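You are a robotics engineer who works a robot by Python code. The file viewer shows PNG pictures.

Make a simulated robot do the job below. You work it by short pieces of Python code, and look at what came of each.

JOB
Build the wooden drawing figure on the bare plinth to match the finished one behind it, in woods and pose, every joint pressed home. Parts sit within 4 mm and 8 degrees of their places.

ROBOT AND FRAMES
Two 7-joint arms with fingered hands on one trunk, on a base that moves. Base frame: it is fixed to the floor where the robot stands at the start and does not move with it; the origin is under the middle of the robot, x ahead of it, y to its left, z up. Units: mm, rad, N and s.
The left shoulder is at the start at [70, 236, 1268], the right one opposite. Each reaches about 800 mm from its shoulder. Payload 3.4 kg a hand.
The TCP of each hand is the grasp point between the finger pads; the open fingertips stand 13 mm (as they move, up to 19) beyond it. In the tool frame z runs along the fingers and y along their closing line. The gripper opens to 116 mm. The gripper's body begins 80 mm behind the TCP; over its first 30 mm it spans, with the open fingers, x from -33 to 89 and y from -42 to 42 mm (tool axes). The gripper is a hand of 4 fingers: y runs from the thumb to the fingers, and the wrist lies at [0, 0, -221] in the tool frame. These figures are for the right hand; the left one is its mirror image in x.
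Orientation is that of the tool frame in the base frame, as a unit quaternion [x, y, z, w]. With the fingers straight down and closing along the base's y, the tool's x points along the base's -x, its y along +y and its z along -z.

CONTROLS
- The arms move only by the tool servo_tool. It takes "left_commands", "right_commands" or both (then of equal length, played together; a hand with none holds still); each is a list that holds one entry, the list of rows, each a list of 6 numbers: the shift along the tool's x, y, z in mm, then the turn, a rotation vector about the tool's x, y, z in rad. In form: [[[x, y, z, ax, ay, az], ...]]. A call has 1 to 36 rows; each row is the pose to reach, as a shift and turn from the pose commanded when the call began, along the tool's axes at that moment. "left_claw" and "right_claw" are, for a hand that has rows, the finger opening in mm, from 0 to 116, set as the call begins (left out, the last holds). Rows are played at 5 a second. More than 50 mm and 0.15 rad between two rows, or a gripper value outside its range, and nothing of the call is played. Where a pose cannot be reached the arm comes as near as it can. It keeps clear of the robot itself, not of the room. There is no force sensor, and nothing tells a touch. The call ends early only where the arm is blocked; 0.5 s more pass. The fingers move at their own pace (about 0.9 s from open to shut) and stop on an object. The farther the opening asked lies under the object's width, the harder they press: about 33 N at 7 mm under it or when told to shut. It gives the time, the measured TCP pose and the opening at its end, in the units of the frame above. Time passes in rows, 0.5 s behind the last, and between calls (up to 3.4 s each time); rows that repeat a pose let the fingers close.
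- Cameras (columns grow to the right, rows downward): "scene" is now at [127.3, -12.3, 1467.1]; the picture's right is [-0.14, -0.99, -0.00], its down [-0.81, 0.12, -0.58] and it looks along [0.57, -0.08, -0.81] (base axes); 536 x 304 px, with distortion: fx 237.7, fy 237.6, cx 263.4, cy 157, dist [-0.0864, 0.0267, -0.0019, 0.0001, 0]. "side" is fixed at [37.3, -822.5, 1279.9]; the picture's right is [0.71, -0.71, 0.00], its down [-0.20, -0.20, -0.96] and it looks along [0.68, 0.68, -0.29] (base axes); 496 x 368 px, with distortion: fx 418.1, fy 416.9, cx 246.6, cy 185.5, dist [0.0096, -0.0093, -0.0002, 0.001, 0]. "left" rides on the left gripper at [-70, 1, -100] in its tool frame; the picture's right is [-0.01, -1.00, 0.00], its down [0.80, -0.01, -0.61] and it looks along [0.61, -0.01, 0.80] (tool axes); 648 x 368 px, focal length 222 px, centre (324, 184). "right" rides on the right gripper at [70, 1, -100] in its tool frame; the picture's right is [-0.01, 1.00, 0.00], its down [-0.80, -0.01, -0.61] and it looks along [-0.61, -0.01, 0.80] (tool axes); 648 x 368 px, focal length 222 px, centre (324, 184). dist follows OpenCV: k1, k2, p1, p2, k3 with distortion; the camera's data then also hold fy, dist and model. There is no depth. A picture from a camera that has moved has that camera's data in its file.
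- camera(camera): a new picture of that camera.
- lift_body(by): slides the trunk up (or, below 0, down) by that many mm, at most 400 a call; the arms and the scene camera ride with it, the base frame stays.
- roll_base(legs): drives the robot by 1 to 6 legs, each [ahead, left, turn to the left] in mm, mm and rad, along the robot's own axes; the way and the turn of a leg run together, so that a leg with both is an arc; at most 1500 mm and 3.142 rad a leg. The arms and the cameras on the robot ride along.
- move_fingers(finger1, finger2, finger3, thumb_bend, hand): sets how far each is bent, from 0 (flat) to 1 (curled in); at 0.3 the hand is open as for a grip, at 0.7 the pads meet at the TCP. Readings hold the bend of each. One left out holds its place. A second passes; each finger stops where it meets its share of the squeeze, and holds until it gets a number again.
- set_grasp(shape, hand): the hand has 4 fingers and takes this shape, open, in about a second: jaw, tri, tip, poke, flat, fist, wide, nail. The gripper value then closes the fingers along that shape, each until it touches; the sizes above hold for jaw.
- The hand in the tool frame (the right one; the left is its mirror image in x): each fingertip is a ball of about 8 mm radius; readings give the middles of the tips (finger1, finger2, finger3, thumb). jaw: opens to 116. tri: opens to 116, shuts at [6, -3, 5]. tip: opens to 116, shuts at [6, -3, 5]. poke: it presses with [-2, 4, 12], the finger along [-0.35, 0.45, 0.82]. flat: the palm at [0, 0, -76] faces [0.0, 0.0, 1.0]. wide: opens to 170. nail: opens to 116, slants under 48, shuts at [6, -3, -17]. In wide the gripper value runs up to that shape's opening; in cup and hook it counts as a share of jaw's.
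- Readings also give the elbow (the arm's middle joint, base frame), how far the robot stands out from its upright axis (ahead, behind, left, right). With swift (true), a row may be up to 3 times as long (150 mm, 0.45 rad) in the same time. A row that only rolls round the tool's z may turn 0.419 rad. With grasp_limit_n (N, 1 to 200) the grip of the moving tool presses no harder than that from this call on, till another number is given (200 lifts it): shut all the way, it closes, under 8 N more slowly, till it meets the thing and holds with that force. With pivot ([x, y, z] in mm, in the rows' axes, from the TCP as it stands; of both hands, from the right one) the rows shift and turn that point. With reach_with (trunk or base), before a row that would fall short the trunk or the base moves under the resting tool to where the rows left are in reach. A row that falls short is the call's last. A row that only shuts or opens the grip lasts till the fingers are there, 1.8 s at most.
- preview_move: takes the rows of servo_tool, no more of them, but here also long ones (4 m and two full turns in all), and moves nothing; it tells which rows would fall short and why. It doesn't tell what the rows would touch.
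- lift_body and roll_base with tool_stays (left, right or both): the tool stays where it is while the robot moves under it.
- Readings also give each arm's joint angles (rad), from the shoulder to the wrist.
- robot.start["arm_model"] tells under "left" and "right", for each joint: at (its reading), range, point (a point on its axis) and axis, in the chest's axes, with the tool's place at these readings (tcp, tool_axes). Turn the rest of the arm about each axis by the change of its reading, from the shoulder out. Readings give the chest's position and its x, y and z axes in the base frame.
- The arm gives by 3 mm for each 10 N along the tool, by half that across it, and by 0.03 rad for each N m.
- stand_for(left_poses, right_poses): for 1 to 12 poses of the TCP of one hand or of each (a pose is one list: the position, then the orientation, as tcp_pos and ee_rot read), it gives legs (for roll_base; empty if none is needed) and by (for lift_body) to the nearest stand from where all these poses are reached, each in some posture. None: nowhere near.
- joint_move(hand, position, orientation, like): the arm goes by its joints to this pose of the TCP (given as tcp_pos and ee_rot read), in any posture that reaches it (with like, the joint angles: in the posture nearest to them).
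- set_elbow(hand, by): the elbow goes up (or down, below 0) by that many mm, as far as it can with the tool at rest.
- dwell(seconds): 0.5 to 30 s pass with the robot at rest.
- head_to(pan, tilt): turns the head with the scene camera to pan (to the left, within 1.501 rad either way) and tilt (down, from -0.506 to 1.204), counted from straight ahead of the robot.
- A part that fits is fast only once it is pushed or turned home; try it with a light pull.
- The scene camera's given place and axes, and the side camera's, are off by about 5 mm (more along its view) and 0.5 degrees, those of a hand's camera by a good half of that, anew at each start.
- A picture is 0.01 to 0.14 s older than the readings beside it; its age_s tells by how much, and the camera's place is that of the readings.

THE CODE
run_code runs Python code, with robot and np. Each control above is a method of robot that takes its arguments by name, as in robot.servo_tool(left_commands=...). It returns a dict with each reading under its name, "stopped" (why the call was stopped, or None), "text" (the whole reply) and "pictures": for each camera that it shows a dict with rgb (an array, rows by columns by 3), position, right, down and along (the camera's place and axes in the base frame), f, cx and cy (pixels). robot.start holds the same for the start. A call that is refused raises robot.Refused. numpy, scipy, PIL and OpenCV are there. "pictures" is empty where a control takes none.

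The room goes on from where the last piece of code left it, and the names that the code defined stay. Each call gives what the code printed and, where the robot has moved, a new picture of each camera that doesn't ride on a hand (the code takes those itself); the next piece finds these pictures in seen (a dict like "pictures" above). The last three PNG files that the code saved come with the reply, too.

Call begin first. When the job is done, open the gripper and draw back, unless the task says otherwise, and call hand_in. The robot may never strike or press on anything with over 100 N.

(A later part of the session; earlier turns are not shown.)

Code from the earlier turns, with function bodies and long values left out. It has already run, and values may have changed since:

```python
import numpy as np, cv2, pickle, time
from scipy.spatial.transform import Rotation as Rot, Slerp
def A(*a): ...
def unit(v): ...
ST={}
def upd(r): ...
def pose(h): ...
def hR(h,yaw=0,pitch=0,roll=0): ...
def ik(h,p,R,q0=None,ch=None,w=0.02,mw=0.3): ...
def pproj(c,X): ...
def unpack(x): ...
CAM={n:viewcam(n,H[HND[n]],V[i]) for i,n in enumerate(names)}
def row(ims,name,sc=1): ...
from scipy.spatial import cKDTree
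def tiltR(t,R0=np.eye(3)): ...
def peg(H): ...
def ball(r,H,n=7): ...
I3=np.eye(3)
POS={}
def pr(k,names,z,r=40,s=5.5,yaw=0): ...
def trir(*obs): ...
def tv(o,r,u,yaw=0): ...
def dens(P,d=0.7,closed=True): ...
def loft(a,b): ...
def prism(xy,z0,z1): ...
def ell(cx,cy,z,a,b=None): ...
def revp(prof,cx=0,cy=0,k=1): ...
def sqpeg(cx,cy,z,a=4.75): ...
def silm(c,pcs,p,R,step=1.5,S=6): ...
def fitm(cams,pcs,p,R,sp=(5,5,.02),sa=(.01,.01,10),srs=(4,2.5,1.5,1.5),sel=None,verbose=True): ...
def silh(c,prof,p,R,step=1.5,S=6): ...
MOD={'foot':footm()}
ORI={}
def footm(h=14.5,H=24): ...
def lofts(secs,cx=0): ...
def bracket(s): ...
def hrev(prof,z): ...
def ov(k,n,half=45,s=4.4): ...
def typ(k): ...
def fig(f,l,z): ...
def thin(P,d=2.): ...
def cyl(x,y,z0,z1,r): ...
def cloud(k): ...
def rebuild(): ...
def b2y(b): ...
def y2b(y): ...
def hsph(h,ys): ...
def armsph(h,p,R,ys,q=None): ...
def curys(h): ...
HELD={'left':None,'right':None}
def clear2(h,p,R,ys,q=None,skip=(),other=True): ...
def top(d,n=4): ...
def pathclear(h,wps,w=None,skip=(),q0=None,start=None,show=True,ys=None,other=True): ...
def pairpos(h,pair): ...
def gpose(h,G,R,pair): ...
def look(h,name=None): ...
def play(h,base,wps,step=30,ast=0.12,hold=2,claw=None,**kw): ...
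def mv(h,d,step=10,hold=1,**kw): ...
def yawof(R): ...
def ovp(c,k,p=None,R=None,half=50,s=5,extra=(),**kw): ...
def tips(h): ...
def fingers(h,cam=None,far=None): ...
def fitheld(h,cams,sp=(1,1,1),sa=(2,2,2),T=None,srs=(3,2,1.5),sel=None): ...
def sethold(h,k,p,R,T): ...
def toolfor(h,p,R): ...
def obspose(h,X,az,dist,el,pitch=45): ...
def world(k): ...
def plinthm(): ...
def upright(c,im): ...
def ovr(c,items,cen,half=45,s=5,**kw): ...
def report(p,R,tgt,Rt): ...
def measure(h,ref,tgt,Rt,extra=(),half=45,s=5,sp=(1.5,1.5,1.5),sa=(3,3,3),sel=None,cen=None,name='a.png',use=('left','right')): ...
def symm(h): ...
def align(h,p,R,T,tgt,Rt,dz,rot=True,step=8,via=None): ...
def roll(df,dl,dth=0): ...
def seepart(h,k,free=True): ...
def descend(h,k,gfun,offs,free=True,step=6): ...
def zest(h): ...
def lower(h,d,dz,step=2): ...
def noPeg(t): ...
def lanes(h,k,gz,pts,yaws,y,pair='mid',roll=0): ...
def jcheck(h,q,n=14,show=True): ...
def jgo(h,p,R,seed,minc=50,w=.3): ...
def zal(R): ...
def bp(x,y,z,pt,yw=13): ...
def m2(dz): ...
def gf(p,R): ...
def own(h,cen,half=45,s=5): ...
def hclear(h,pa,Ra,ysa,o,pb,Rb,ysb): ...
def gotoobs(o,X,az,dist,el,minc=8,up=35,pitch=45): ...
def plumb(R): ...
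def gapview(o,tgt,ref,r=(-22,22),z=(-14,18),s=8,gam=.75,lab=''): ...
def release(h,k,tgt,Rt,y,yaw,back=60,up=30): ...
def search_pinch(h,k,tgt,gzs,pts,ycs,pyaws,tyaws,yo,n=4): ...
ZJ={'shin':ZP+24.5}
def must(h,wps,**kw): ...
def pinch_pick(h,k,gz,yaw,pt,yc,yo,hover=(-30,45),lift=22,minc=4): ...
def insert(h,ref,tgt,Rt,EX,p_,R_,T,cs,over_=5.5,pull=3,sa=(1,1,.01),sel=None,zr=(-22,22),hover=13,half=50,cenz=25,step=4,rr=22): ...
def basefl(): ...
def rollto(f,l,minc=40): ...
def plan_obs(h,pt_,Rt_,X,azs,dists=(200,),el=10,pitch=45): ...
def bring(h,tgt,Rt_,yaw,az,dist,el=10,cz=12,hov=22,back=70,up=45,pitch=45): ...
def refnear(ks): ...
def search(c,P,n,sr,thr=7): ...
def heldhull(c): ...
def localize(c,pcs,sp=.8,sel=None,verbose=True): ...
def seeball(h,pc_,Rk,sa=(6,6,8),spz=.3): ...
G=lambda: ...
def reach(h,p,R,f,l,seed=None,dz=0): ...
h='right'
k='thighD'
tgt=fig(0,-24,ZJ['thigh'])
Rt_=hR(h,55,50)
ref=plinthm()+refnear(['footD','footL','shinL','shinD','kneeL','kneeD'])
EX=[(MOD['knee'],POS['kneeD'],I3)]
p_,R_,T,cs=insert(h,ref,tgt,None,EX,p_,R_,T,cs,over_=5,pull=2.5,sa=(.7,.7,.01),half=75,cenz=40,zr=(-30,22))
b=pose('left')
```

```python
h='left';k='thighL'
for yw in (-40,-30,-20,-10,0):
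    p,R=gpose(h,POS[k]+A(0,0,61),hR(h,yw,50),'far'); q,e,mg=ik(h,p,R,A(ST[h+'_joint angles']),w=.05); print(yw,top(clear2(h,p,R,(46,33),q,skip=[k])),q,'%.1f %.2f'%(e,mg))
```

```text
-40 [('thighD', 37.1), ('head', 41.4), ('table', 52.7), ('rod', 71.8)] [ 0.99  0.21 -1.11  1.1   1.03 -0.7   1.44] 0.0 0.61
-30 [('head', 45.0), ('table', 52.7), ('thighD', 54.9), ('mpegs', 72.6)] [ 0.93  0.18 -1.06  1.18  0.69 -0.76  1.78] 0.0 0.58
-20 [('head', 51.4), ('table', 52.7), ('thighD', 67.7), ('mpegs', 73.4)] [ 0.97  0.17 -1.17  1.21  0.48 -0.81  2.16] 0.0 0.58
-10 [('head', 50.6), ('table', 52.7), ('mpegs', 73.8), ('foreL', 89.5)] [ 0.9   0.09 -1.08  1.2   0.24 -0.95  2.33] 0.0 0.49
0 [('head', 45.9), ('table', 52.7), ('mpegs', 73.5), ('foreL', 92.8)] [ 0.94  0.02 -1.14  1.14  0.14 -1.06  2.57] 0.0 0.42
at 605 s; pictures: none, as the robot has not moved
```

```python
pg,Rg=gpose(h,POS[k]+A(0,0,61),hR(h,-20,50),'far')
fingers(h,cam=y2b(46),far=y2b(33))
must(h,[(A(660,-370,1190),Rg)],minc=30)
pinch_pick(h,k,61,-20,50,46,33,hover=(-30,55),lift=24,minc=10)
```

```text
tips [[-18.1, 48.9, 4.7], [19.1, 35.6, 5.3], [19.7, -35.5, 5.0], [-18.5, -47.5, 5.3]] bend [0.43, 0.51, 0.51, 0.43] w 79.6 None
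clear [('otherarm', 83.7), ('thighD', 87.8), ('rod', 88.6), ('kneeD', 167.1)] ikerr 0.0 margin 0.38 q [ 1.34  0.45 -1.01  1.84  0.88 -1.42  2.28]
left at [ 659.  -370.1 1188.8] err [-1.  -0.1 -1.2] [ 0.16  0.23 -0.16] w 79.5
   q [1.332, 0.456, -0.993, 1.868, 0.876, -1.436, 2.281]
tips [[-19.5, 46.8, 5.0], [19.0, 34.6, 4.3], [19.2, -34.2, 5.1], [-18.5, -47.5, 5.3]] bend [0.43, 0.52, 0.52, 0.43] w 79.5 None
clear [('thighL', 41.0), ('thighD', 72.9), ('head', 80.9), ('otherarm', 84.1)] ikerr 0.0 margin 0.61 q [ 1.06  0.32 -1.22  1.49  0.55 -0.97  2.27]
left at [ 726.3 -400.7  992.1] err [ 0.61 -2.65  2.49] [-0.15 -0.08 -0.14] w 79.5
   q [1.063, 0.326, -1.222, 1.51, 0.546, -0.974, 2.283]
clear [('thighL', 10.5), ('head', 51.4), ('table', 52.7), ('thighD', 64.7)] ikerr 0.0 margin 0.60 q [ 1.03  0.2  -1.26  1.21  0.52 -0.79  2.23]
fit [ 745.84 -405.18  856.1 ] yaw -0.0 tilt [ 0. -0.] n [78] med 0.19 sd [0.21 0.2  0.04 0.02 0.02 0.02]
left at [ 746.  -403.2  953.7] err [ 1.86  1.36 -0.16] [-0.15 -0.08 -0.14] w 79.5
fit [ 746.88 -405.53  856.1 ] yaw 0.0 tilt [ 0. -0.] n [96] med 0.34 sd [0.19 0.16 0.04 0.02 0.02 0.02]
left at [ 755.4 -408.4  932.6] err [ 0.35  0.1  -2.02] [-0.15 -0.14  0.39] w 79.5
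fit [ 746.52 -405.29  856.11] yaw -0.0 tilt [ 0. -0.] n [112] med 0.44 sd [0.16 0.14 0.04 0.02 0.02 0.02]
grasp error (tool axes) [ 1.24 -0.07  0.82] world [-0.18 -0.01 -1.48]
fit [ 746.53 -405.31  856.11] yaw 0.0 tilt [ 0. -0.] n [112] med 0.41 sd [0.15 0.13 0.04 0.02 0.02 0.02]
left at [ 756.7 -409.2  934.4] err [ 2.01 -0.92 -0.22] [0.55 0.05 0.04] w 79.5
fit [ 747.46 -406.03  856.11] yaw 0.0 tilt [ 0. -0.] n [111] med 0.48 sd [0.18 0.14 0.04 0.02 0.02 0.02]
grasp error (tool axes) [-0.77  0.83  0.74] world [1.28 0.41 0.11]
in hand [65.85 -1.41 43.88]
tips [[-19.5, 46.8, 5.0], [19.0, 22.1, 6.3], [19.2, -21.1, 7.3], [-18.5, -47.5, 5.3]] bend [0.43, 0.6, 0.6, 0.43] w 79.5 None
left at [ 754.9 -408.8  959. ] err [-0.8 -0.6 -0.5] [0. 0. 0.] w 79.5
[[-19.5, 46.8, 5.0], [19.0, 22.1, 6.3], [19.2, -21.1, 7.3], [-18.5, -47.5, 5.3]]
at 619 s; pictures: scene, side, a.png
```

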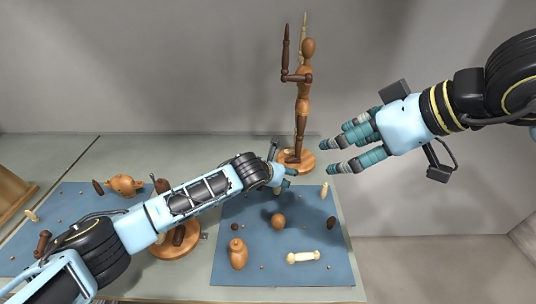

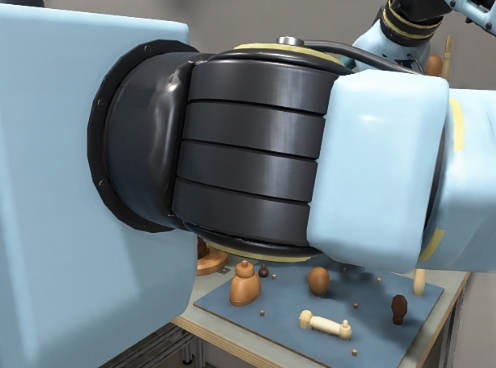

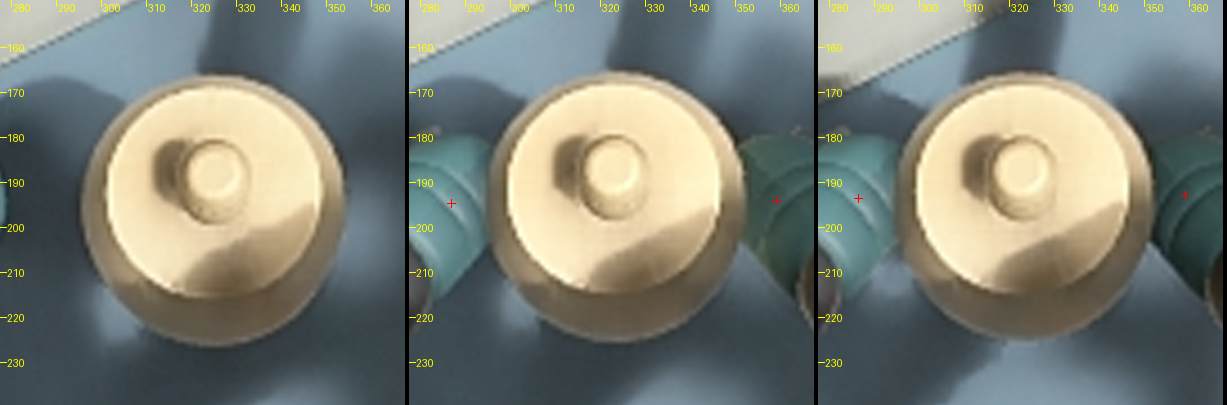

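```python
b=pose(h)
must(h,[(b[0]+A(-20,8,90),b[1]),(A(650,-330,1230),b[1]),(A(560,-170,1240),hR(h,-40,50))],minc=15,hold=1)
rollto(-510,0)
tgt=fig(0,24,ZJ['thigh'])
for yw in (-30,-40,-50,-60):
    Rt_=hR(h,yw,50); pt_=tgt-Rt_@HELD[h][1]; print(yw,top(clear2(h,pt_,Rt_,(46,33))), top(clear2(h,pt_+A(0,0,-5),Rt_,(46,22),skip=['kneeL'])))
upd(robot.set_grasp(shape='wide',hand='right'))
Rt_=hR(h,-40,50); pt_=tgt-Rt_@HELD[h][1]
plan_obs(h,pt_,Rt_,tgt+A(0,0,25),(45,52),(195,205))
```

```text
clear [('thighD', 68.2), ('head', 77.6), ('otherarm', 79.9), ('rod', 83.7)] ikerr 0.0 margin 0.49 q [ 1.06  1.16 -0.46  1.99  1.72 -1.35  1.49]
left at [ 562.6 -167.2 1237.3] err [ 2.6  2.8 -2.7] [-0.24  0.07 -0.14] w 79.5
   q [1.068, 1.187, -0.482, 1.983, 1.744, -1.337, 1.473]
roll clear [('thighD', 76.0), ('rod', 76.8), ('kneeD', 155.4), ('kneeL', 155.5)]
base 56.9 -204.7 0.128 fig [-511.27   -4.33    0.  ] None chest z 1230.3
-30 [('thighD', -3.0), ('kneeL', 0.5), ('rod', 9.2), ('shinL', 12.4)] [('thighD', -3.9), ('shinL', 8.6), ('rod', 9.2), ('kneeD', 25.5)]
-40 [('kneeL', 0.5), ('thighD', 2.7), ('rod', 9.4), ('shinL', 12.4)] [('thighD', -1.5), ('shinL', 8.6), ('rod', 9.4), ('kneeD', 25.5)]
-50 [('kneeL', 0.3), ('thighD', 8.1), ('rod', 9.1), ('shinL', 12.3)] [('thighD', 5.6), ('shinL', 8.5), ('rod', 9.1), ('kneeD', 25.5)]
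-60 [('kneeL', 0.5), ('rod', 9.5), ('shinL', 12.4), ('thighD', 15.2)] [('shinL', 8.6), ('rod', 9.4), ('thighD', 13.0), ('kneeD', 25.4)]
45 195 [('thighD', 43.0), ('kneeD', 74.5)] hands 30 [ 0.97  0.74 -1.16  2.29 -2.45  1.25  2.34] 0.0 0.23
45 205 [('thighD', 50.0), ('kneeD', 80.4)] hands 40 [ 0.96  0.77 -1.15  2.33 -2.45  1.25  2.35] 0.0 0.19
52 195 [('thighD', 42.7), ('kneeD', 74.7)] hands 32 [ 0.95  0.8  -1.1   2.25 -2.31  1.14  2.14] 0.0 0.26
52 205 [('thighD', 49.6), ('kneeD', 80.6)] hands 42 [ 0.94  0.83 -1.09  2.29 -2.3   1.14  2.14] 0.0 0.23
at 626 s; pictures: scene, side
```

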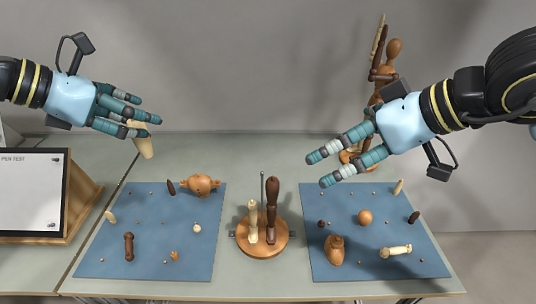

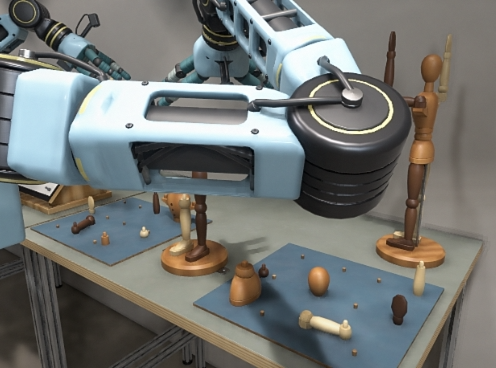

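```python
Rt_=hR(h,-60,50); pt_=tgt-Rt_@HELD[h][1]
plan_obs(h,pt_,Rt_,tgt+A(0,0,25),(35,40),(195,205))
ref=plinthm()+refnear(['footD','footL','shinL','shinD','kneeL','kneeD','thighD']); EX=[(MOD['knee'],POS['kneeL'],I3)]
bring(h,tgt,Rt_,-60,38,200,cz=25,back=45,up=50)
p_,R_,T,cs=measure(h,ref,tgt,plumb(pose(h)[1]@HELD[h][2]),EX,half=80,s=3.6,sa=(3,3,.01),sp=(2,2,1.5),cen=tgt+A(0,0,50))
print(ST[h+'_fingertips'])
```

```text
35 195 [('thighD', 44.8), ('kneeD', 75.1)] hands 34 [ 1.04  0.64 -1.27  2.3  -2.59  1.42  2.61] 0.0 0.22
35 205 [('thighD', 52.1), ('kneeD', 81.7)] hands 43 [ 1.03  0.65 -1.26  2.34 -2.59  1.44  2.61] 0.0 0.18
40 195 [('thighD', 43.8), ('kneeD', 74.7)] hands 36 [ 1.04  0.7  -1.24  2.3  -2.52  1.32  2.5 ] 0.0 0.22
40 205 [('thighD', 50.9), ('kneeD', 80.8)] hands 43 [ 1.03  0.73 -1.24  2.34 -2.52  1.33  2.51] 0.0 0.18
clear [('thighD', 46.7), ('kneeD', 76.6), ('rod', 87.1), ('shinD', 90.6)] ikerr 0.0 margin 0.05 q [ 1.07  0.7  -1.28  2.32 -2.54  1.35  2.57]
right at [ 502.4 -157.8 1031.1] err [ 2.4  -1.11  0.18] [ 0.06 -0.02  0.3 ] w 167.1
   q [1.068, 0.702, -1.276, 2.327, -2.538, 1.347, 2.566]
clear [('rod', 8.0), ('kneeL', 13.0), ('thighD', 17.0), ('shinL', 33.1)] ikerr 0.0 margin 0.48 q [ 0.99  0.68 -0.86  1.89  1.39 -1.13  1.36]
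left at [ 565.8 -117.4 1094.2] err [ 0.35 -1.91  1.14] [ 0.02 -0.01  0.03] w 79.5
   q [0.977, 0.675, -0.841, 1.895, 1.382, -1.143, 1.365]
loc left [ 0.28  0.56 -0.26]
loc right [-0.08  0.59 -0.95]
fit [ 560.43 -109.66 1014.09] yaw -40.0 tilt [0.65 1.04] n [93, 152] med 0.27 sd [1.17 0.95 0.23 0.82 1.02 0.02]
offset f,l,z [ 0.43 -1.08 21.69] rot about f,l,z [-0.95  0.78 -0.03]
[[-19.5, 46.8, 5.0], [19.0, 22.1, 6.3], [19.1, -20.7, 7.2], [-18.5, -47.5, 5.3]]
at 632 s; pictures: scene, side, a.png
```

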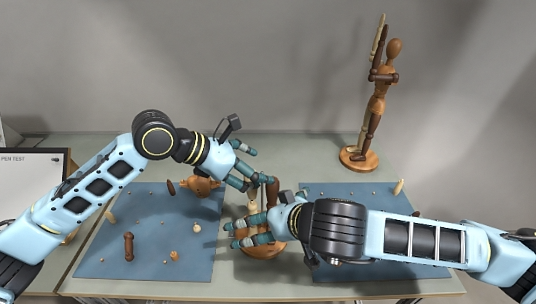

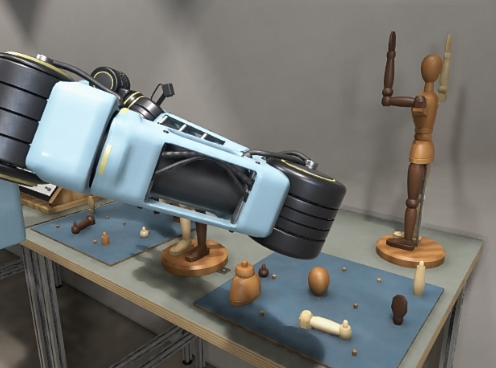

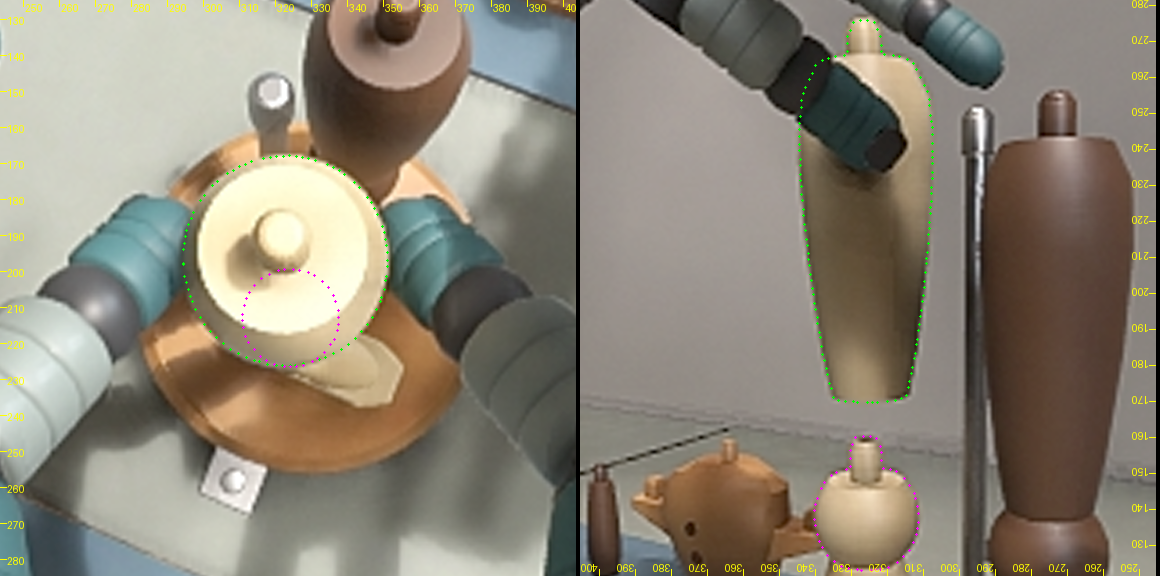

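```python
p_,R_,T,cs=insert(h,ref,tgt,None,EX,p_,R_,T,cs,over_=5.5,pull=2.5,sa=(.7,.7,.01),half=75,cenz=40,zr=(-30,22))
print(ST[h+'_fingertips'])
```

```text
in hand [67.21 -0.89 44.28]
left at [ 564.1 -117.4 1084.9] err [-0.32  0.41 -0.34] [-0.23 -0.14  0.09] w 79.5
loc left [ 0.57 -0.26 -0.23]
loc right [-0.05  0.59 -0.97]
fit [ 559.27 -109.09 1005.15] yaw -39.9 tilt [-0.05  0.33] n [91, 152] med 0.25 sd [0.76 0.64 0.22 0.55 0.65 0.02]
offset f,l,z [-0.65 -0.35 12.75] rot about f,l,z [-0.33 -0.01 -0.01]
left at [ 564.8 -116.9 1077.7] err [0.11 0.07 1.05] [-0.04  0.14 -0.07] w 79.5
loc left [0.86 0.14 0.12]
loc right [-0.1   0.59 -0.94]
fit [ 560.09 -108.72  997.67] yaw -40.0 tilt [0.03 0.79] n [85, 149] med 0.31 sd [0.73 0.62 0.21 0.53 0.63 0.02]
offset f,l,z [ 0.21 -0.1   5.27] rot about f,l,z [-0.78  0.13  0.01]
left at [ 563.8 -119.3 1066. ] err [-1.   -2.4  -0.93] [-0.03 -0.16 -0.12] w 79.5
loc left [-0.01 -1.11 -1.3 ]
loc right [-0.8   0.49 -0.08]
fit [ 560.36 -107.87  988.58] yaw -40.1 tilt [-1.58 -0.28] n [77, 117] med 0.38 sd [0.89 0.78 0.48 0.68 0.74 0.02]
offset f,l,z [ 0.6   0.71 -3.82] rot about f,l,z [ 0.07 -1.61  0.03]
PRESSED [ 0.6   0.71 -3.82] [ 564.27 -118.   1067.36]
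left at [ 564.8 -119.4 1071.8] err [ 1.  -0.1 -2.2] [0.01 0.11 0.07] w 79.5
loc left [ 0.31 -0.41 -0.61]
loc right [-0.97  0.55 -0.1 ]
fit [ 559.22 -108.63  992.42] yaw -40.0 tilt [-0.09  0.67] n [90, 152] med 0.23 sd [0.7  0.6  0.22 0.52 0.61 0.02]
offset f,l,z [-0.64  0.11  0.02] rot about f,l,z [-0.67  0.    0.01]
PULLED [-0.64  0.11  0.02] [ 565.05 -118.7  1073.16]
left at [ 564.3 -119.2 1071.5] err [-0.5  0.2  2.2] [-0.01 -0.11 -0.07] w 79.5
[[-19.5, 46.8, 5.0], [19.5, 20.7, 7.2], [19.1, -20.7, 7.2], [-18.5, -47.5, 5.3]]
at 639 s; pictures: scene, side, a.png, b.png
```

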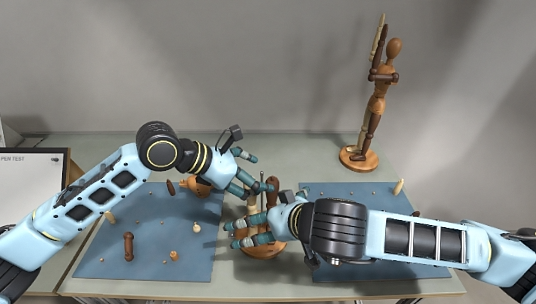

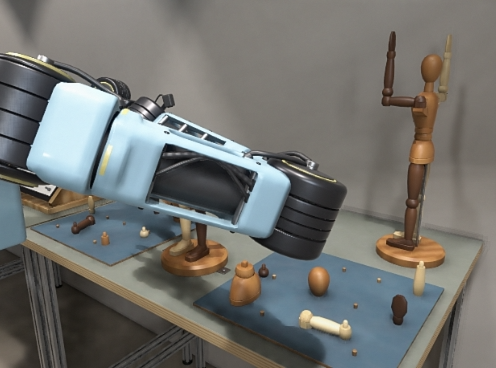

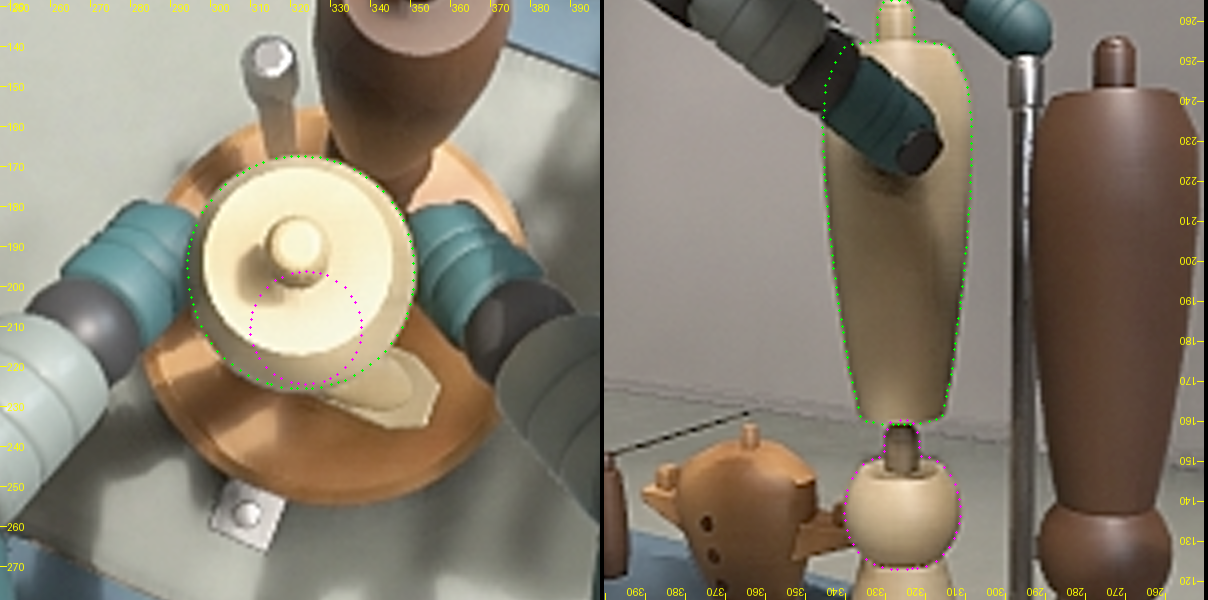

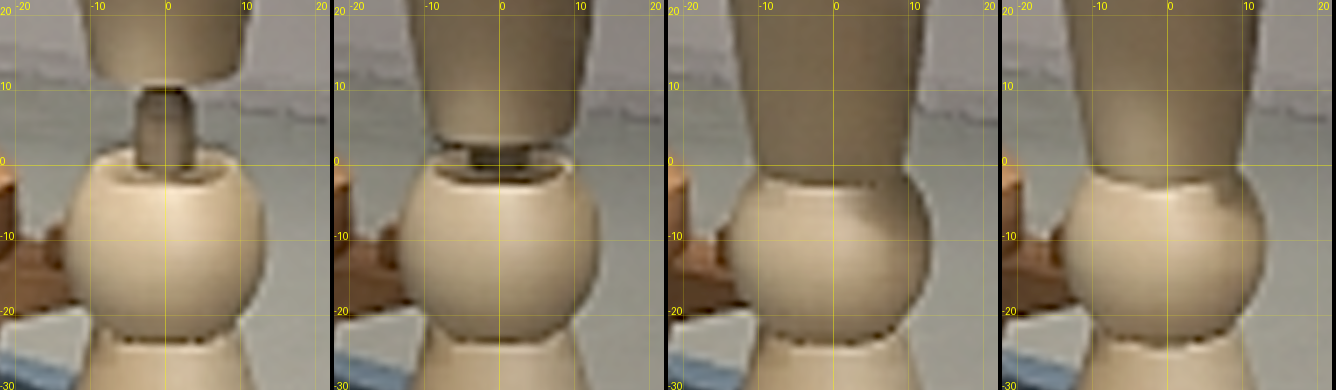

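```python
print(release(h,k,tgt,I3,34,-60,back=70,up=45))
cr=localize(look('right'),ref); cl=localize(look('left'),ref)
for kk in('thighL','thighD'):
    p,R=fitm([cr,cl],MOD['thigh'],POS[kk],I3,sp=(1,1,1),sa=(1,1,.01)); report(p,R,POS[kk],I3)
row([ovr(cr,[(MOD['thigh'],POS['thighL'],I3),(MOD['thigh'],POS['thighD'],I3)],fig(0,0,1030),half=90,s=4),ovr(cl,[(MOD['thigh'],POS['thighL'],I3),(MOD['thigh'],POS['thighD'],I3)],fig(0,0,1060),half=70,s=5)],'a.png')
print(POS['pelvis'],yawof(ORI['pelvis']),[ (np.round(g.min(0),1).tolist(),np.round(g.max(0),1).tolist()) for g in MOD['pelvis']])
print(POS['chest'],yawof(ORI['chest']),[ (np.round(g.min(0),1).tolist(),np.round(g.max(0),1).tolist()) for g in MOD['chest']])
```

```text
tips [[-19.5, 46.8, 5.0], [19.3, 34.9, 5.0], [19.1, -35.2, 5.6], [-18.5, -47.5, 5.3]] bend [0.43, 0.52, 0.52, 0.43] w 79.5 None
clear [('thighL', 11.6), ('thighD', 24.7), ('otherarm', 29.6), ('rod', 34.7)] ikerr 0.0 margin 0.48 q [ 0.94  0.91 -0.73  2.03  1.55 -1.16  1.31]
left at [ 528.5  -57.4 1116.4] err [-2.   -0.82 -0.5 ] [0. 0. 0.] w 79.5
True
loc right [-0.75 -0.27 -1.72]
loc left [ 1.51 -1.1  -0.72]
fit [ 559.39 -108.82  992.28] yaw -0.0 tilt [0.48 0.11] n [164, 90] med 0.32 sd [0.52 0.52 0.19 0.49 0.48 0.02]
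offset f,l,z [-0.5  -0.1  -0.12] rot about f,l,z [-0.04  0.49 -0.  ]
fit [ 566.03 -156.36  992.28] yaw -0.0 tilt [0.29 0.09] n [185, 92] med 0.17 sd [0.37 0.25 0.15 0.25 0.37 0.02]
offset f,l,z [-0.23 -0.1  -0.12] rot about f,l,z [-0.06  0.3   0.  ]
[ 530.12 -326.39  856.09] 100.24192767921929 [([-26.5, -41.0, 0.0], [26.5, 41.0, 9.0]), ([-26.5, -41.0, 9.0], [26.5, 41.0, 14.0]), ([-26.0, -40.0, 14.0], [26.0, 40.0, 25.0]), ([-24.5, -37.0, 25.0], [24.5, 37.0, 38.0]), ([-20.0, -30.0, 38.0], [20.0, 30.0, 46.0]), ([-17.5, -17.5, 46.0], [17.5, 17.5, 52.0]), ([-17.5, -17.5, 52.0], [17.5, 17.5, 57.0]), ([-17.5, -17.5, 57.0], [17.5, 17.5, 63.0]), ([-4.8, -4.8, 63.0], [4.8, 4.8, 70.0]), ([-4.8, -4.8, 70.0], [4.8, 4.8, 73.0])]
[682.08  79.61 856.11] -172.3429911844148 [([-18.0, -24.0, 0.0], [18.0, 24.0, 11.0]), ([-23.0, -33.0, 11.0], [23.0, 33.0, 36.0]), ([-26.0, -39.0, 36.0], [26.0, 39.0, 62.0]), ([-26.0, -39.0, 62.0], [26.0, 39.0, 75.0]), ([-22.0, -34.0, 75.0], [22.0, 34.0, 83.0]), ([-9.5, 30.0, 35.0], [9.5, 67.0, 54.0]), ([-9.5, -67.0, 35.0], [9.5, -30.0, 54.0]), ([-4.8, 52.2, 54.0], [4.8, 61.8, 61.0]), ([-4.8, 52.2, 61.0], [4.8, 61.8, 64.0]), ([-4.8, -61.8, 54.0], [4.8, -52.2, 61.0]), ([-4.8, -61.8, 61.0], [4.8, -52.2, 64.0]), ([-4.0, -4.0, 83.0], [4.0, 4.0, 90.0]), ([-4.0, -4.0, 90.0], [4.0, 4.0, 93.0])]
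at 643 s; pictures: scene, side, a.png
```

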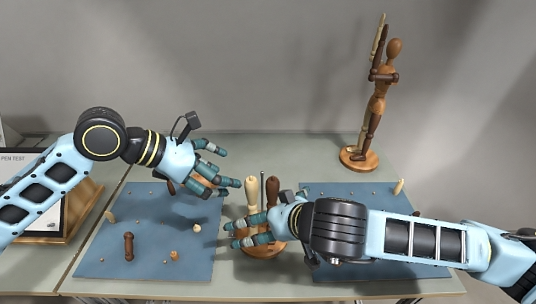

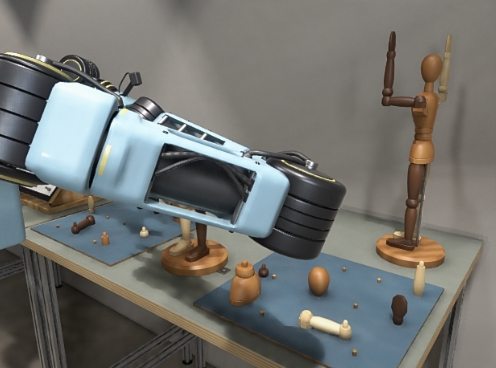

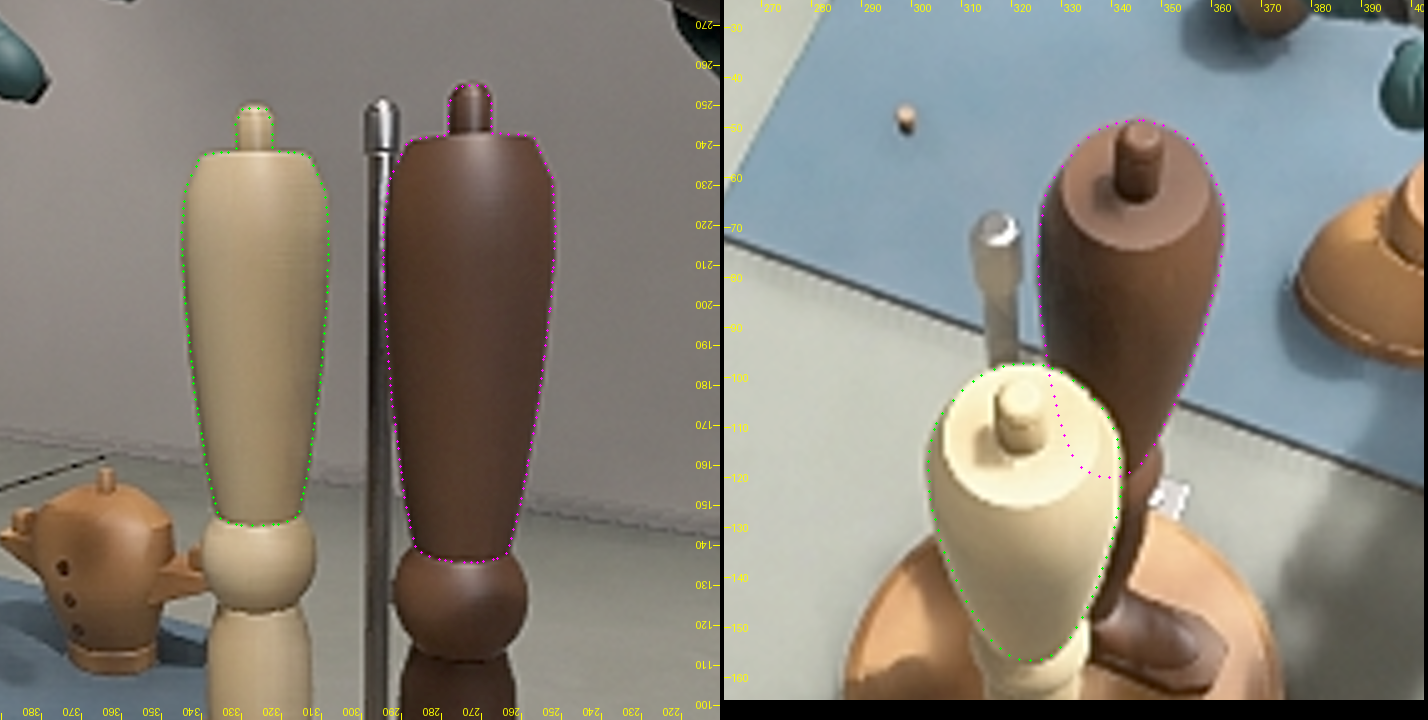

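```python
b=pose('left'); must('left',[(A(500,60,1200),hR('left',-50,50))],minc=10)
b=pose('right'); must('right',[(b[0]+A(-25,-30,20),b[1])],minc=10)
X=POS['pelvis']+A(0,0,32)
for az in (10,25,55,100):
  for el,dist in((15,190),(22,190)):
    p,R=obspose('right',X,az,dist,el); q,e,mg=ik('right',p,R,A(ST['right_joint angles']),w=.05)
    print(az,el,p,top(clear2('right',p,R,(94,94),q),3),q,'%.1f %.2f'%(e,mg))
```

```text
clear [('otherarm', 59.2), ('thighL', 73.4), ('rod', 97.3), ('thighD', 102.4)] ikerr 0.0 margin 0.44 q [ 0.92  1.25 -0.46  2.05  1.86 -1.25  1.3 ]
left at [ 502.4   61.1 1200.1] err [2.4 1.1 0.1] [ 0.07 -0.1  -0.36] w 79.5
   q [0.908, 1.248, -0.445, 2.049, 1.861, -1.253, 1.288]
clear [('thighD', 60.3), ('kneeD', 91.4), ('thighL', 98.2), ('rod', 100.0)] ikerr 0.0 margin 0.04 q [ 1.08  0.83 -1.23  2.47 -2.46  1.37  2.58]
right at [ 475.9 -187.5 1049.6] err [-1.9  0.4 -0.4] [ 0.04  0.01 -0.1 ] w 167.1
   q [1.065, 0.822, -1.216, 2.487, -2.477, 1.393, 2.585]
10 15 [ 467.94 -338.37  916.05] [('table', 47.7), ('mpegs', 66.6), ('uarmL', 69.6)] [ 0.9   1.23 -1.51  2.51 -2.86  1.25  3.  ] 31.4 0.00
10 22 [ 475.19 -337.09  938.05] [('table', 69.7), ('uarmL', 77.9), ('mpegs', 78.0)] [ 0.92  1.22 -1.48  2.51 -2.86  1.28  3.  ] 21.4 0.00
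25 15 [ 473.16 -354.06  916.05] [('uarmL', 43.2), ('table', 47.7), ('mpegs', 63.8)] [-0.54  0.64 -0.05  2.5  -2.81  1.04  1.84] 0.0 0.01
25 22 [ 479.83 -350.95  938.05] [('uarmL', 55.3), ('table', 69.7), ('mpegs', 76.8)] [ 0.01  1.37 -0.62  2.51 -2.86  0.89  2.62] 6.0 0.00
55 15 [ 494.62 -378.83  916.05] [('uarmL', 25.6), ('head', 47.3), ('table', 47.7)] [ 0.85  1.58 -1.44  2.23 -1.75  0.33  1.31] 0.0 0.29
55 22 [ 498.84 -372.8   938.05] [('uarmL', 48.4), ('head', 57.1), ('table', 69.7)] [ 0.89  1.6  -1.41  2.26 -1.73  0.39  1.35] 0.0 0.25
100 15 [ 542.1  -388.57  916.05] [('head', 4.6), ('uarmL', 35.8), ('table', 47.7)] [ 0.52  1.02 -0.64  1.51 -1.25  1.37  0.11] 0.0 0.64
100 22 [ 540.82 -381.32  938.05] [('head', 26.4), ('uarmL', 58.9), ('table', 69.7)] [ 0.59  1.07 -0.7   1.57 -1.2   1.35  0.16] 0.0 0.66
at 645 s; pictures: scene, side
```

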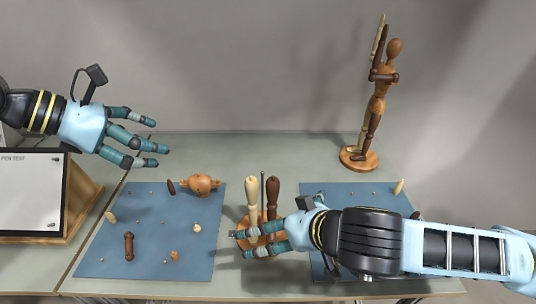

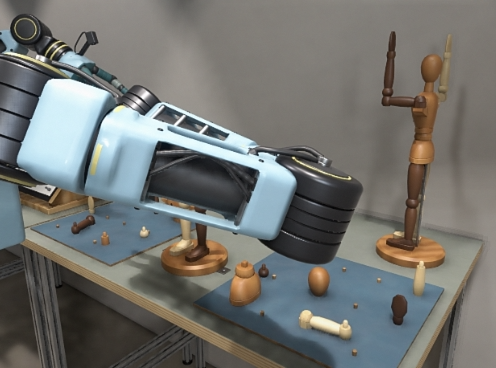

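```python
PC=[]
b=pose('right')
p,R=obspose('right',X,55,195,20)
must('right',[(A(505,-290,1030),hR('right',55,45,180)),(p+A(0,0,45),R),(p,R)],minc=15,hold=2); PC.append(look('right'))
p,R=obspose('right',X,100,195,24)
must('right',[(p,R)],minc=15,hold=2); PC.append(look('right'))
PC.append(look('left'))
row([ovr(c,[(MOD['pelvis'],POS['pelvis'],ORI['pelvis'])],X,half=62,s=5.5) for c in PC[:2]],'a.png')
```

```text
clear [('uarmL', 42.5), ('head', 59.6), ('table', 65.9), ('mpegs', 91.9)] ikerr 0.0 margin 0.02 q [ 0.82  1.61 -1.35  2.26 -1.7   0.37  1.3 ]
right at [ 494.1 -378.8  934.1] err [-0.69 -0.2   0.53] [ 0.01 -0.03 -0.21] w 167.1
   q [0.782, 1.616, -1.332, 2.274, -1.756, 0.358, 1.353]
clear [('head', 22.4), ('uarmL', 51.1), ('table', 68.2), ('mpegs', 89.6)] ikerr 0.1 margin 0.33 q [ 0.96  1.19 -1.2   1.57 -0.99  1.2   0.08]
right at [ 540.2 -383.3  946. ] err [-0.97 -0.03 -0.19] [-0.22  0.15 -0.01] w 167.1
   q [0.939, 1.197, -1.175, 1.597, -1.0, 1.204, 0.099]
at 650 s; pictures: scene, side, a.png
```

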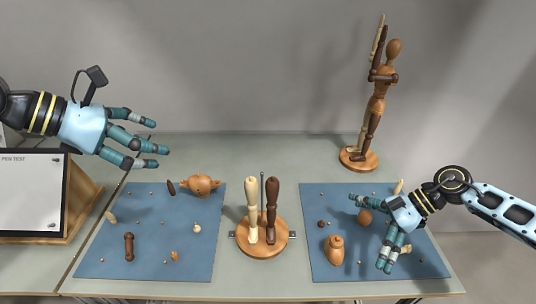

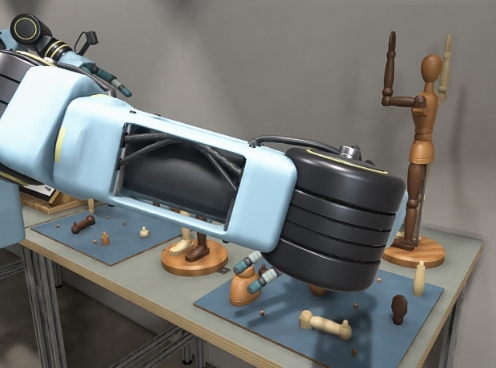

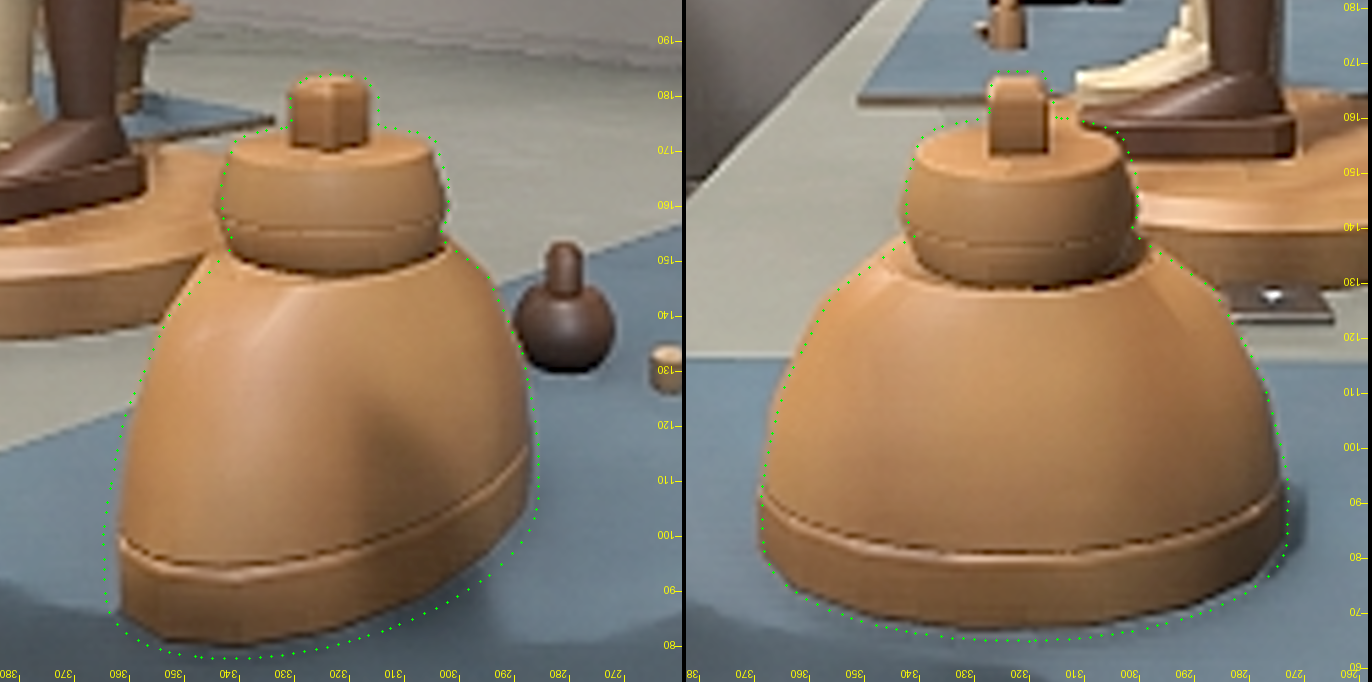

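```python
from scipy.optimize import least_squares as ls
ANG2=np.linspace(0,2*np.pi,120,endpoint=False)
def ering(z,a,b): return np.c_[a*np.cos(ANG2),b*np.sin(ANG2),z+0*ANG2]
def eloft(L,n=9): return [np.concatenate([ering(*(A(u)+(A(v)-A(u))*t)) for t in np.linspace(0,1,n)]) for u,v in zip(L[:-1],L[1:])]
def boxl(lo,hi,n=14):
    """lo,hi: (z,cx,cy,ax,ay) fixed point count"""
    def ring(z,cx,cy,ax,ay):
        q=np.array([[1,1],[-1,1],[-1,-1],[1,-1.],[1,1]])*(ax,ay)+(cx,cy); P=np.concatenate([q[i]+(q[i+1]-q[i])*np.linspace(0,1,n,endpoint=False)[:,None] for i in range(4)]); return np.c_[P,np.full(len(P),z)]
    return np.concatenate([ring(*(A(lo)+(A(hi)-A(lo))*t)) for t in np.linspace(0,1,10)])
def sqp(cx,cy,z,a=4.5): return [boxl((z,cx,cy,a,a),(z+7,cx,cy,a,a)),boxl((z+7,cx,cy,a,a),(z+10,cx,cy,a-1.3,a-1.3))]
def silidx(c,pcs,p,R):
    o=silm(c,pcs,p,R)
    if o is None: return None
    G=np.concatenate(pcs); return o[0],o[1],cKDTree(G).query(o[2])[1]
def fitshape(cams,build,th,sth,p,R,sp=(2,2,.02),sa=(.01,.01,4),srs=(4,2.5,1.5,1.5),camfree=0.5):
    th0=A(th);n=len(th0);p0=A(p);x=np.zeros(6+n+3*len(cams))
    def un(x): return p0+x[:3],Rot.from_rotvec(np.radians(x[3:6])).as_matrix()@R,th0+x[6:6+n],x[6+n:].reshape(-1,3)
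    sig=np.r_[sp,sa,sth,[camfree]*(3*len(cams))]; m=len(sig)
    for sr in srs:
        pp,RR,t,dc=un(x); pcs=build(t); D=[]
        for i,c in enumerate(cams):
            o=silidx(c,pcs,pp+dc[i],RR)
            if o is None: continue
            P,nn,j=o; E,ok=search(c,P,nn,sr)
            if ok.sum()>5: D.append((i,c,E[ok],nn[ok],j[ok]))
        def f(x):
            pp,RR,t,dc=un(x); G=np.concatenate(build(t))
            return np.concatenate([x/sig]+[((pproj(c,G[j]@RR.T+pp+dc[i])[0]-E)*nn).sum(1)/.5 for i,c,E,nn,j in D])
        def rho(z):
            o=np.array([np.log1p(z),1/(1+z),-1/(1+z)**2]); o[0,:m]=z[:m];o[1,:m]=1;o[2,:m]=0; return o
        s=ls(f,x,loss=rho,max_nfev=12); x=s.x
    pp,RR,t,dc=un(x); print('fit',pp,'yaw %.1f'%yawof(RR),'n',[len(d[2]) for d in D],'med %.2f'%(np.median(np.abs(s.fun[m:]))*.5)); print(t); print(dc)
    return pp,RR,t,dc
def bpel(t):
    k=t[0]; L=[(0,t[1]*k,t[1]),(t[2],t[1]*k,t[1])]
    B=[(t[2],t[3]),(16,t[4]),(25,t[5]),(33,t[6]),(40,t[7]),(t[8],t[9])]
    W=[(t[8],t[10]),(49,t[11]),(53,t[12]),(58,t[13]),(t[14],t[15])]
    kk=lambda z:t[16]+(t[17]-t[16])*z/45
    return eloft(L)+eloft([(z,b*kk(z),b) for z,b in B])+eloft([(z,b*t[18],b) for z,b in W],5)+sqp(0,0,t[14],t[19])
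th=[.58,40,9,39.5,39.3,37.5,34,29,45,22,15,16.8,17.3,16.5,62,15,.58,.66,1,4.5]
sth=[.05,2,.5,2,2,2,2,3,2,3,2,2,2,2,1.5,2,.05,.08,.08,.5]
old=[(n_,c) for n_,c in CAM.items() if 20<pproj(c,X)[0][0][0]<628 and 20<pproj(c,X)[0][0][1]<348 and 0<pproj(c,X)[1][0]<380]
print([(n_,round(float(np.linalg.norm(c['position']-X))),np.round(unit(X-c['position']),2)) for n_,c in old])
pp,RR,tpel,dc=fitshape(PC[:2],bpel,th,sth,POS['pelvis'],ORI['pelvis'])
row([ovr(c,[(bpel(tpel),pp+d,RR)],X,half=62,s=5.5) for c,d in zip(PC[:2],dc)],'a.png')
if old: row([ovr(c,[(bpel(tpel),pp,RR)],X,half=45,s=3.3,lab=str(n_)) for n_,c in old[:5]],'b.png')
```

```text
[('R1', 378, array([-0.07,  0.25, -0.96])), ('cR0', 265, array([ 0.46,  0.35, -0.82])), ('cR1', 295, array([ 0.17,  0.58, -0.79])), ('cR2', 298, array([-0.14,  0.43, -0.89])), ('cR3', 287, array([-0.41,  0.25, -0.88])), ('cR4', 293, array([-0.32,  0.37, -0.87])), ('cR5', 257, array([ 0.03,  0.15, -0.99])), ('cR6', 263, array([-0.07,  0.36, -0.93])), ('dR0', 273, array([-0.26, -0.2 , -0.94])), ('dR3', 351, array([ 0.29,  0.77, -0.57])), ('pR0', 221, array([ 0.28, -0.44, -0.85])), ('pR1', 287, array([-0.09, -0.56, -0.82])), ('pR2', 276, array([-0.01, -0.06, -1.  ])), ('pR3', 335, array([-0.06,  0.35, -0.94])), ('pL0', 344, array([ 0.24, -0.78, -0.58])), ('fD8', 220, array([ 0.77, -0.41, -0.48])), ('fD9', 223, array([ 0.76, -0.41, -0.51])), ('fD10', 211, array([ 0.74, -0.5 , -0.45])), ('fD11', 211, array([ 0.43, -0.74, -0.52])), ('fD12l', 373, array([-0.  , -0.99, -0.13])), ('fD12', 210, array([ 0.43, -0.74, -0.52])), ('kn1', 371, array([ 0.08, -0.72, -0.69]))]
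fit [ 530.52 -326.46  856.09] yaw 101.3 n [168, 199] med 0.23
[ 0.59 40.66  8.96 40.5  39.43 37.16 33.11 28.45 46.05 20.28 15.   17.25 17.96 16.52 61.99 15.17  0.55  0.72  0.93  4.22]
[[ 0.78  0.92  0.13]
 [-0.75 -0.92  0.37]]
at 650 s; pictures: a.png, b.png
```

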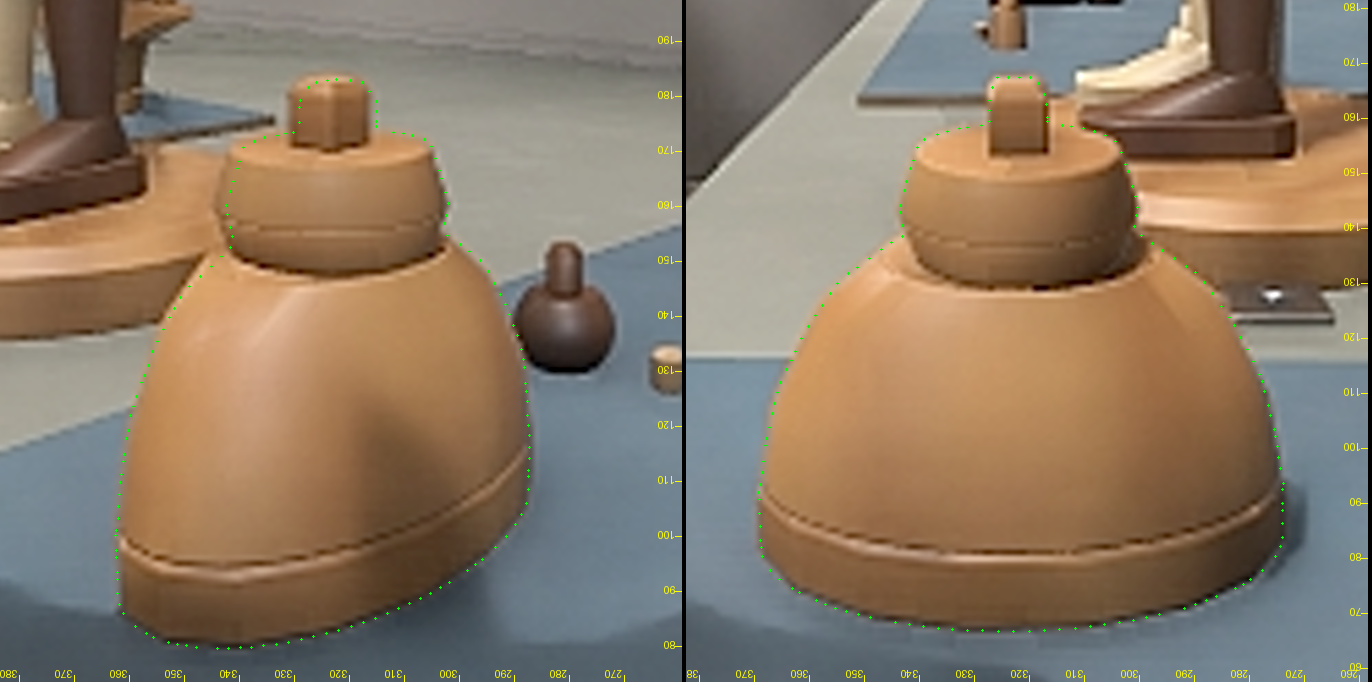

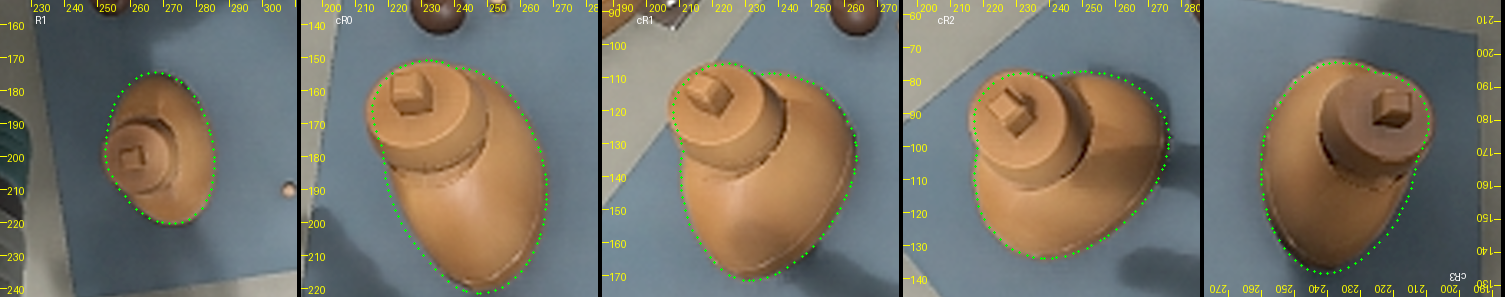

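```python
def bpel(t):
    k=t[0]; L=[(0,t[1]*k,t[1]),(t[2],t[1]*k,t[1])]
    B=[(t[2],t[3]),(16,t[4]),(25,t[5]),(33,t[6]),(40,t[7]),(t[8],t[9])]
    W=[(t[8],t[10]),(49,t[11]),(53,t[12]),(58,t[13]),(t[14],t[15])]
    kk=lambda z:t[16]+(t[17]-t[16])*z/45
    body=eloft([(z,b*kk(z),b) for z,b in B]); body=[g+np.c_[t[21]*g[:,2]/45,0*g[:,:2]] for g in body]
    return eloft(L)+body+[g+A(t[20],0,0) for g in eloft([(z,b*t[18],b) for z,b in W],5)+sqp(0,0,t[14],t[19])]
th=list(tpel)+[0,0]; th[18]=1; th[19]=4.5; sth2=sth+[2,2]; sth2[18]=.02
cams=PC[:2]+[CAM[n_] for n_ in('cR0','cR1','cR2','cR3','cR5','pR0','pR2','fD8')]
pp,RR,tpel,dc=fitshape(cams,bpel,th,sth2,pp,RR)
row([ovr(c,[(bpel(tpel),pp+d,RR)],X,half=62,s=5.5) for c,d in zip(PC[:2],dc)],'a.png')
row([ovr(c,[(bpel(tpel),pp+d,RR)],X,half=42,s=4) for c,d in list(zip(cams,dc))[6:]],'b.png')
```

```text
fit [ 530.35 -327.92  856.09] yaw 100.9 n [183, 200, 117, 118, 116, 109, 105, 43, 94, 22] med 0.18
[ 0.57 40.29  8.95 40.48 39.42 37.11 33.12 28.85 46.69 19.4  16.02 17.52 18.06 16.48 61.73 15.14  0.55  0.68  1.    4.53  1.96  0.93]
[[ 0.14  0.7   0.8 ]
 [-0.45 -0.23  0.31]
 [ 0.62  0.34 -0.1 ]
 [ 0.28  0.43  0.45]
 [-0.27  0.35 -0.13]
 [-0.38 -0.22  0.2 ]
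 [ 0.33 -0.5  -0.  ]
 [-0.26 -0.49  0.11]
 [ 0.28 -0.4   0.09]
 [-0.31 -0.07  0.23]]
at 650 s; pictures: a.png, b.png
```

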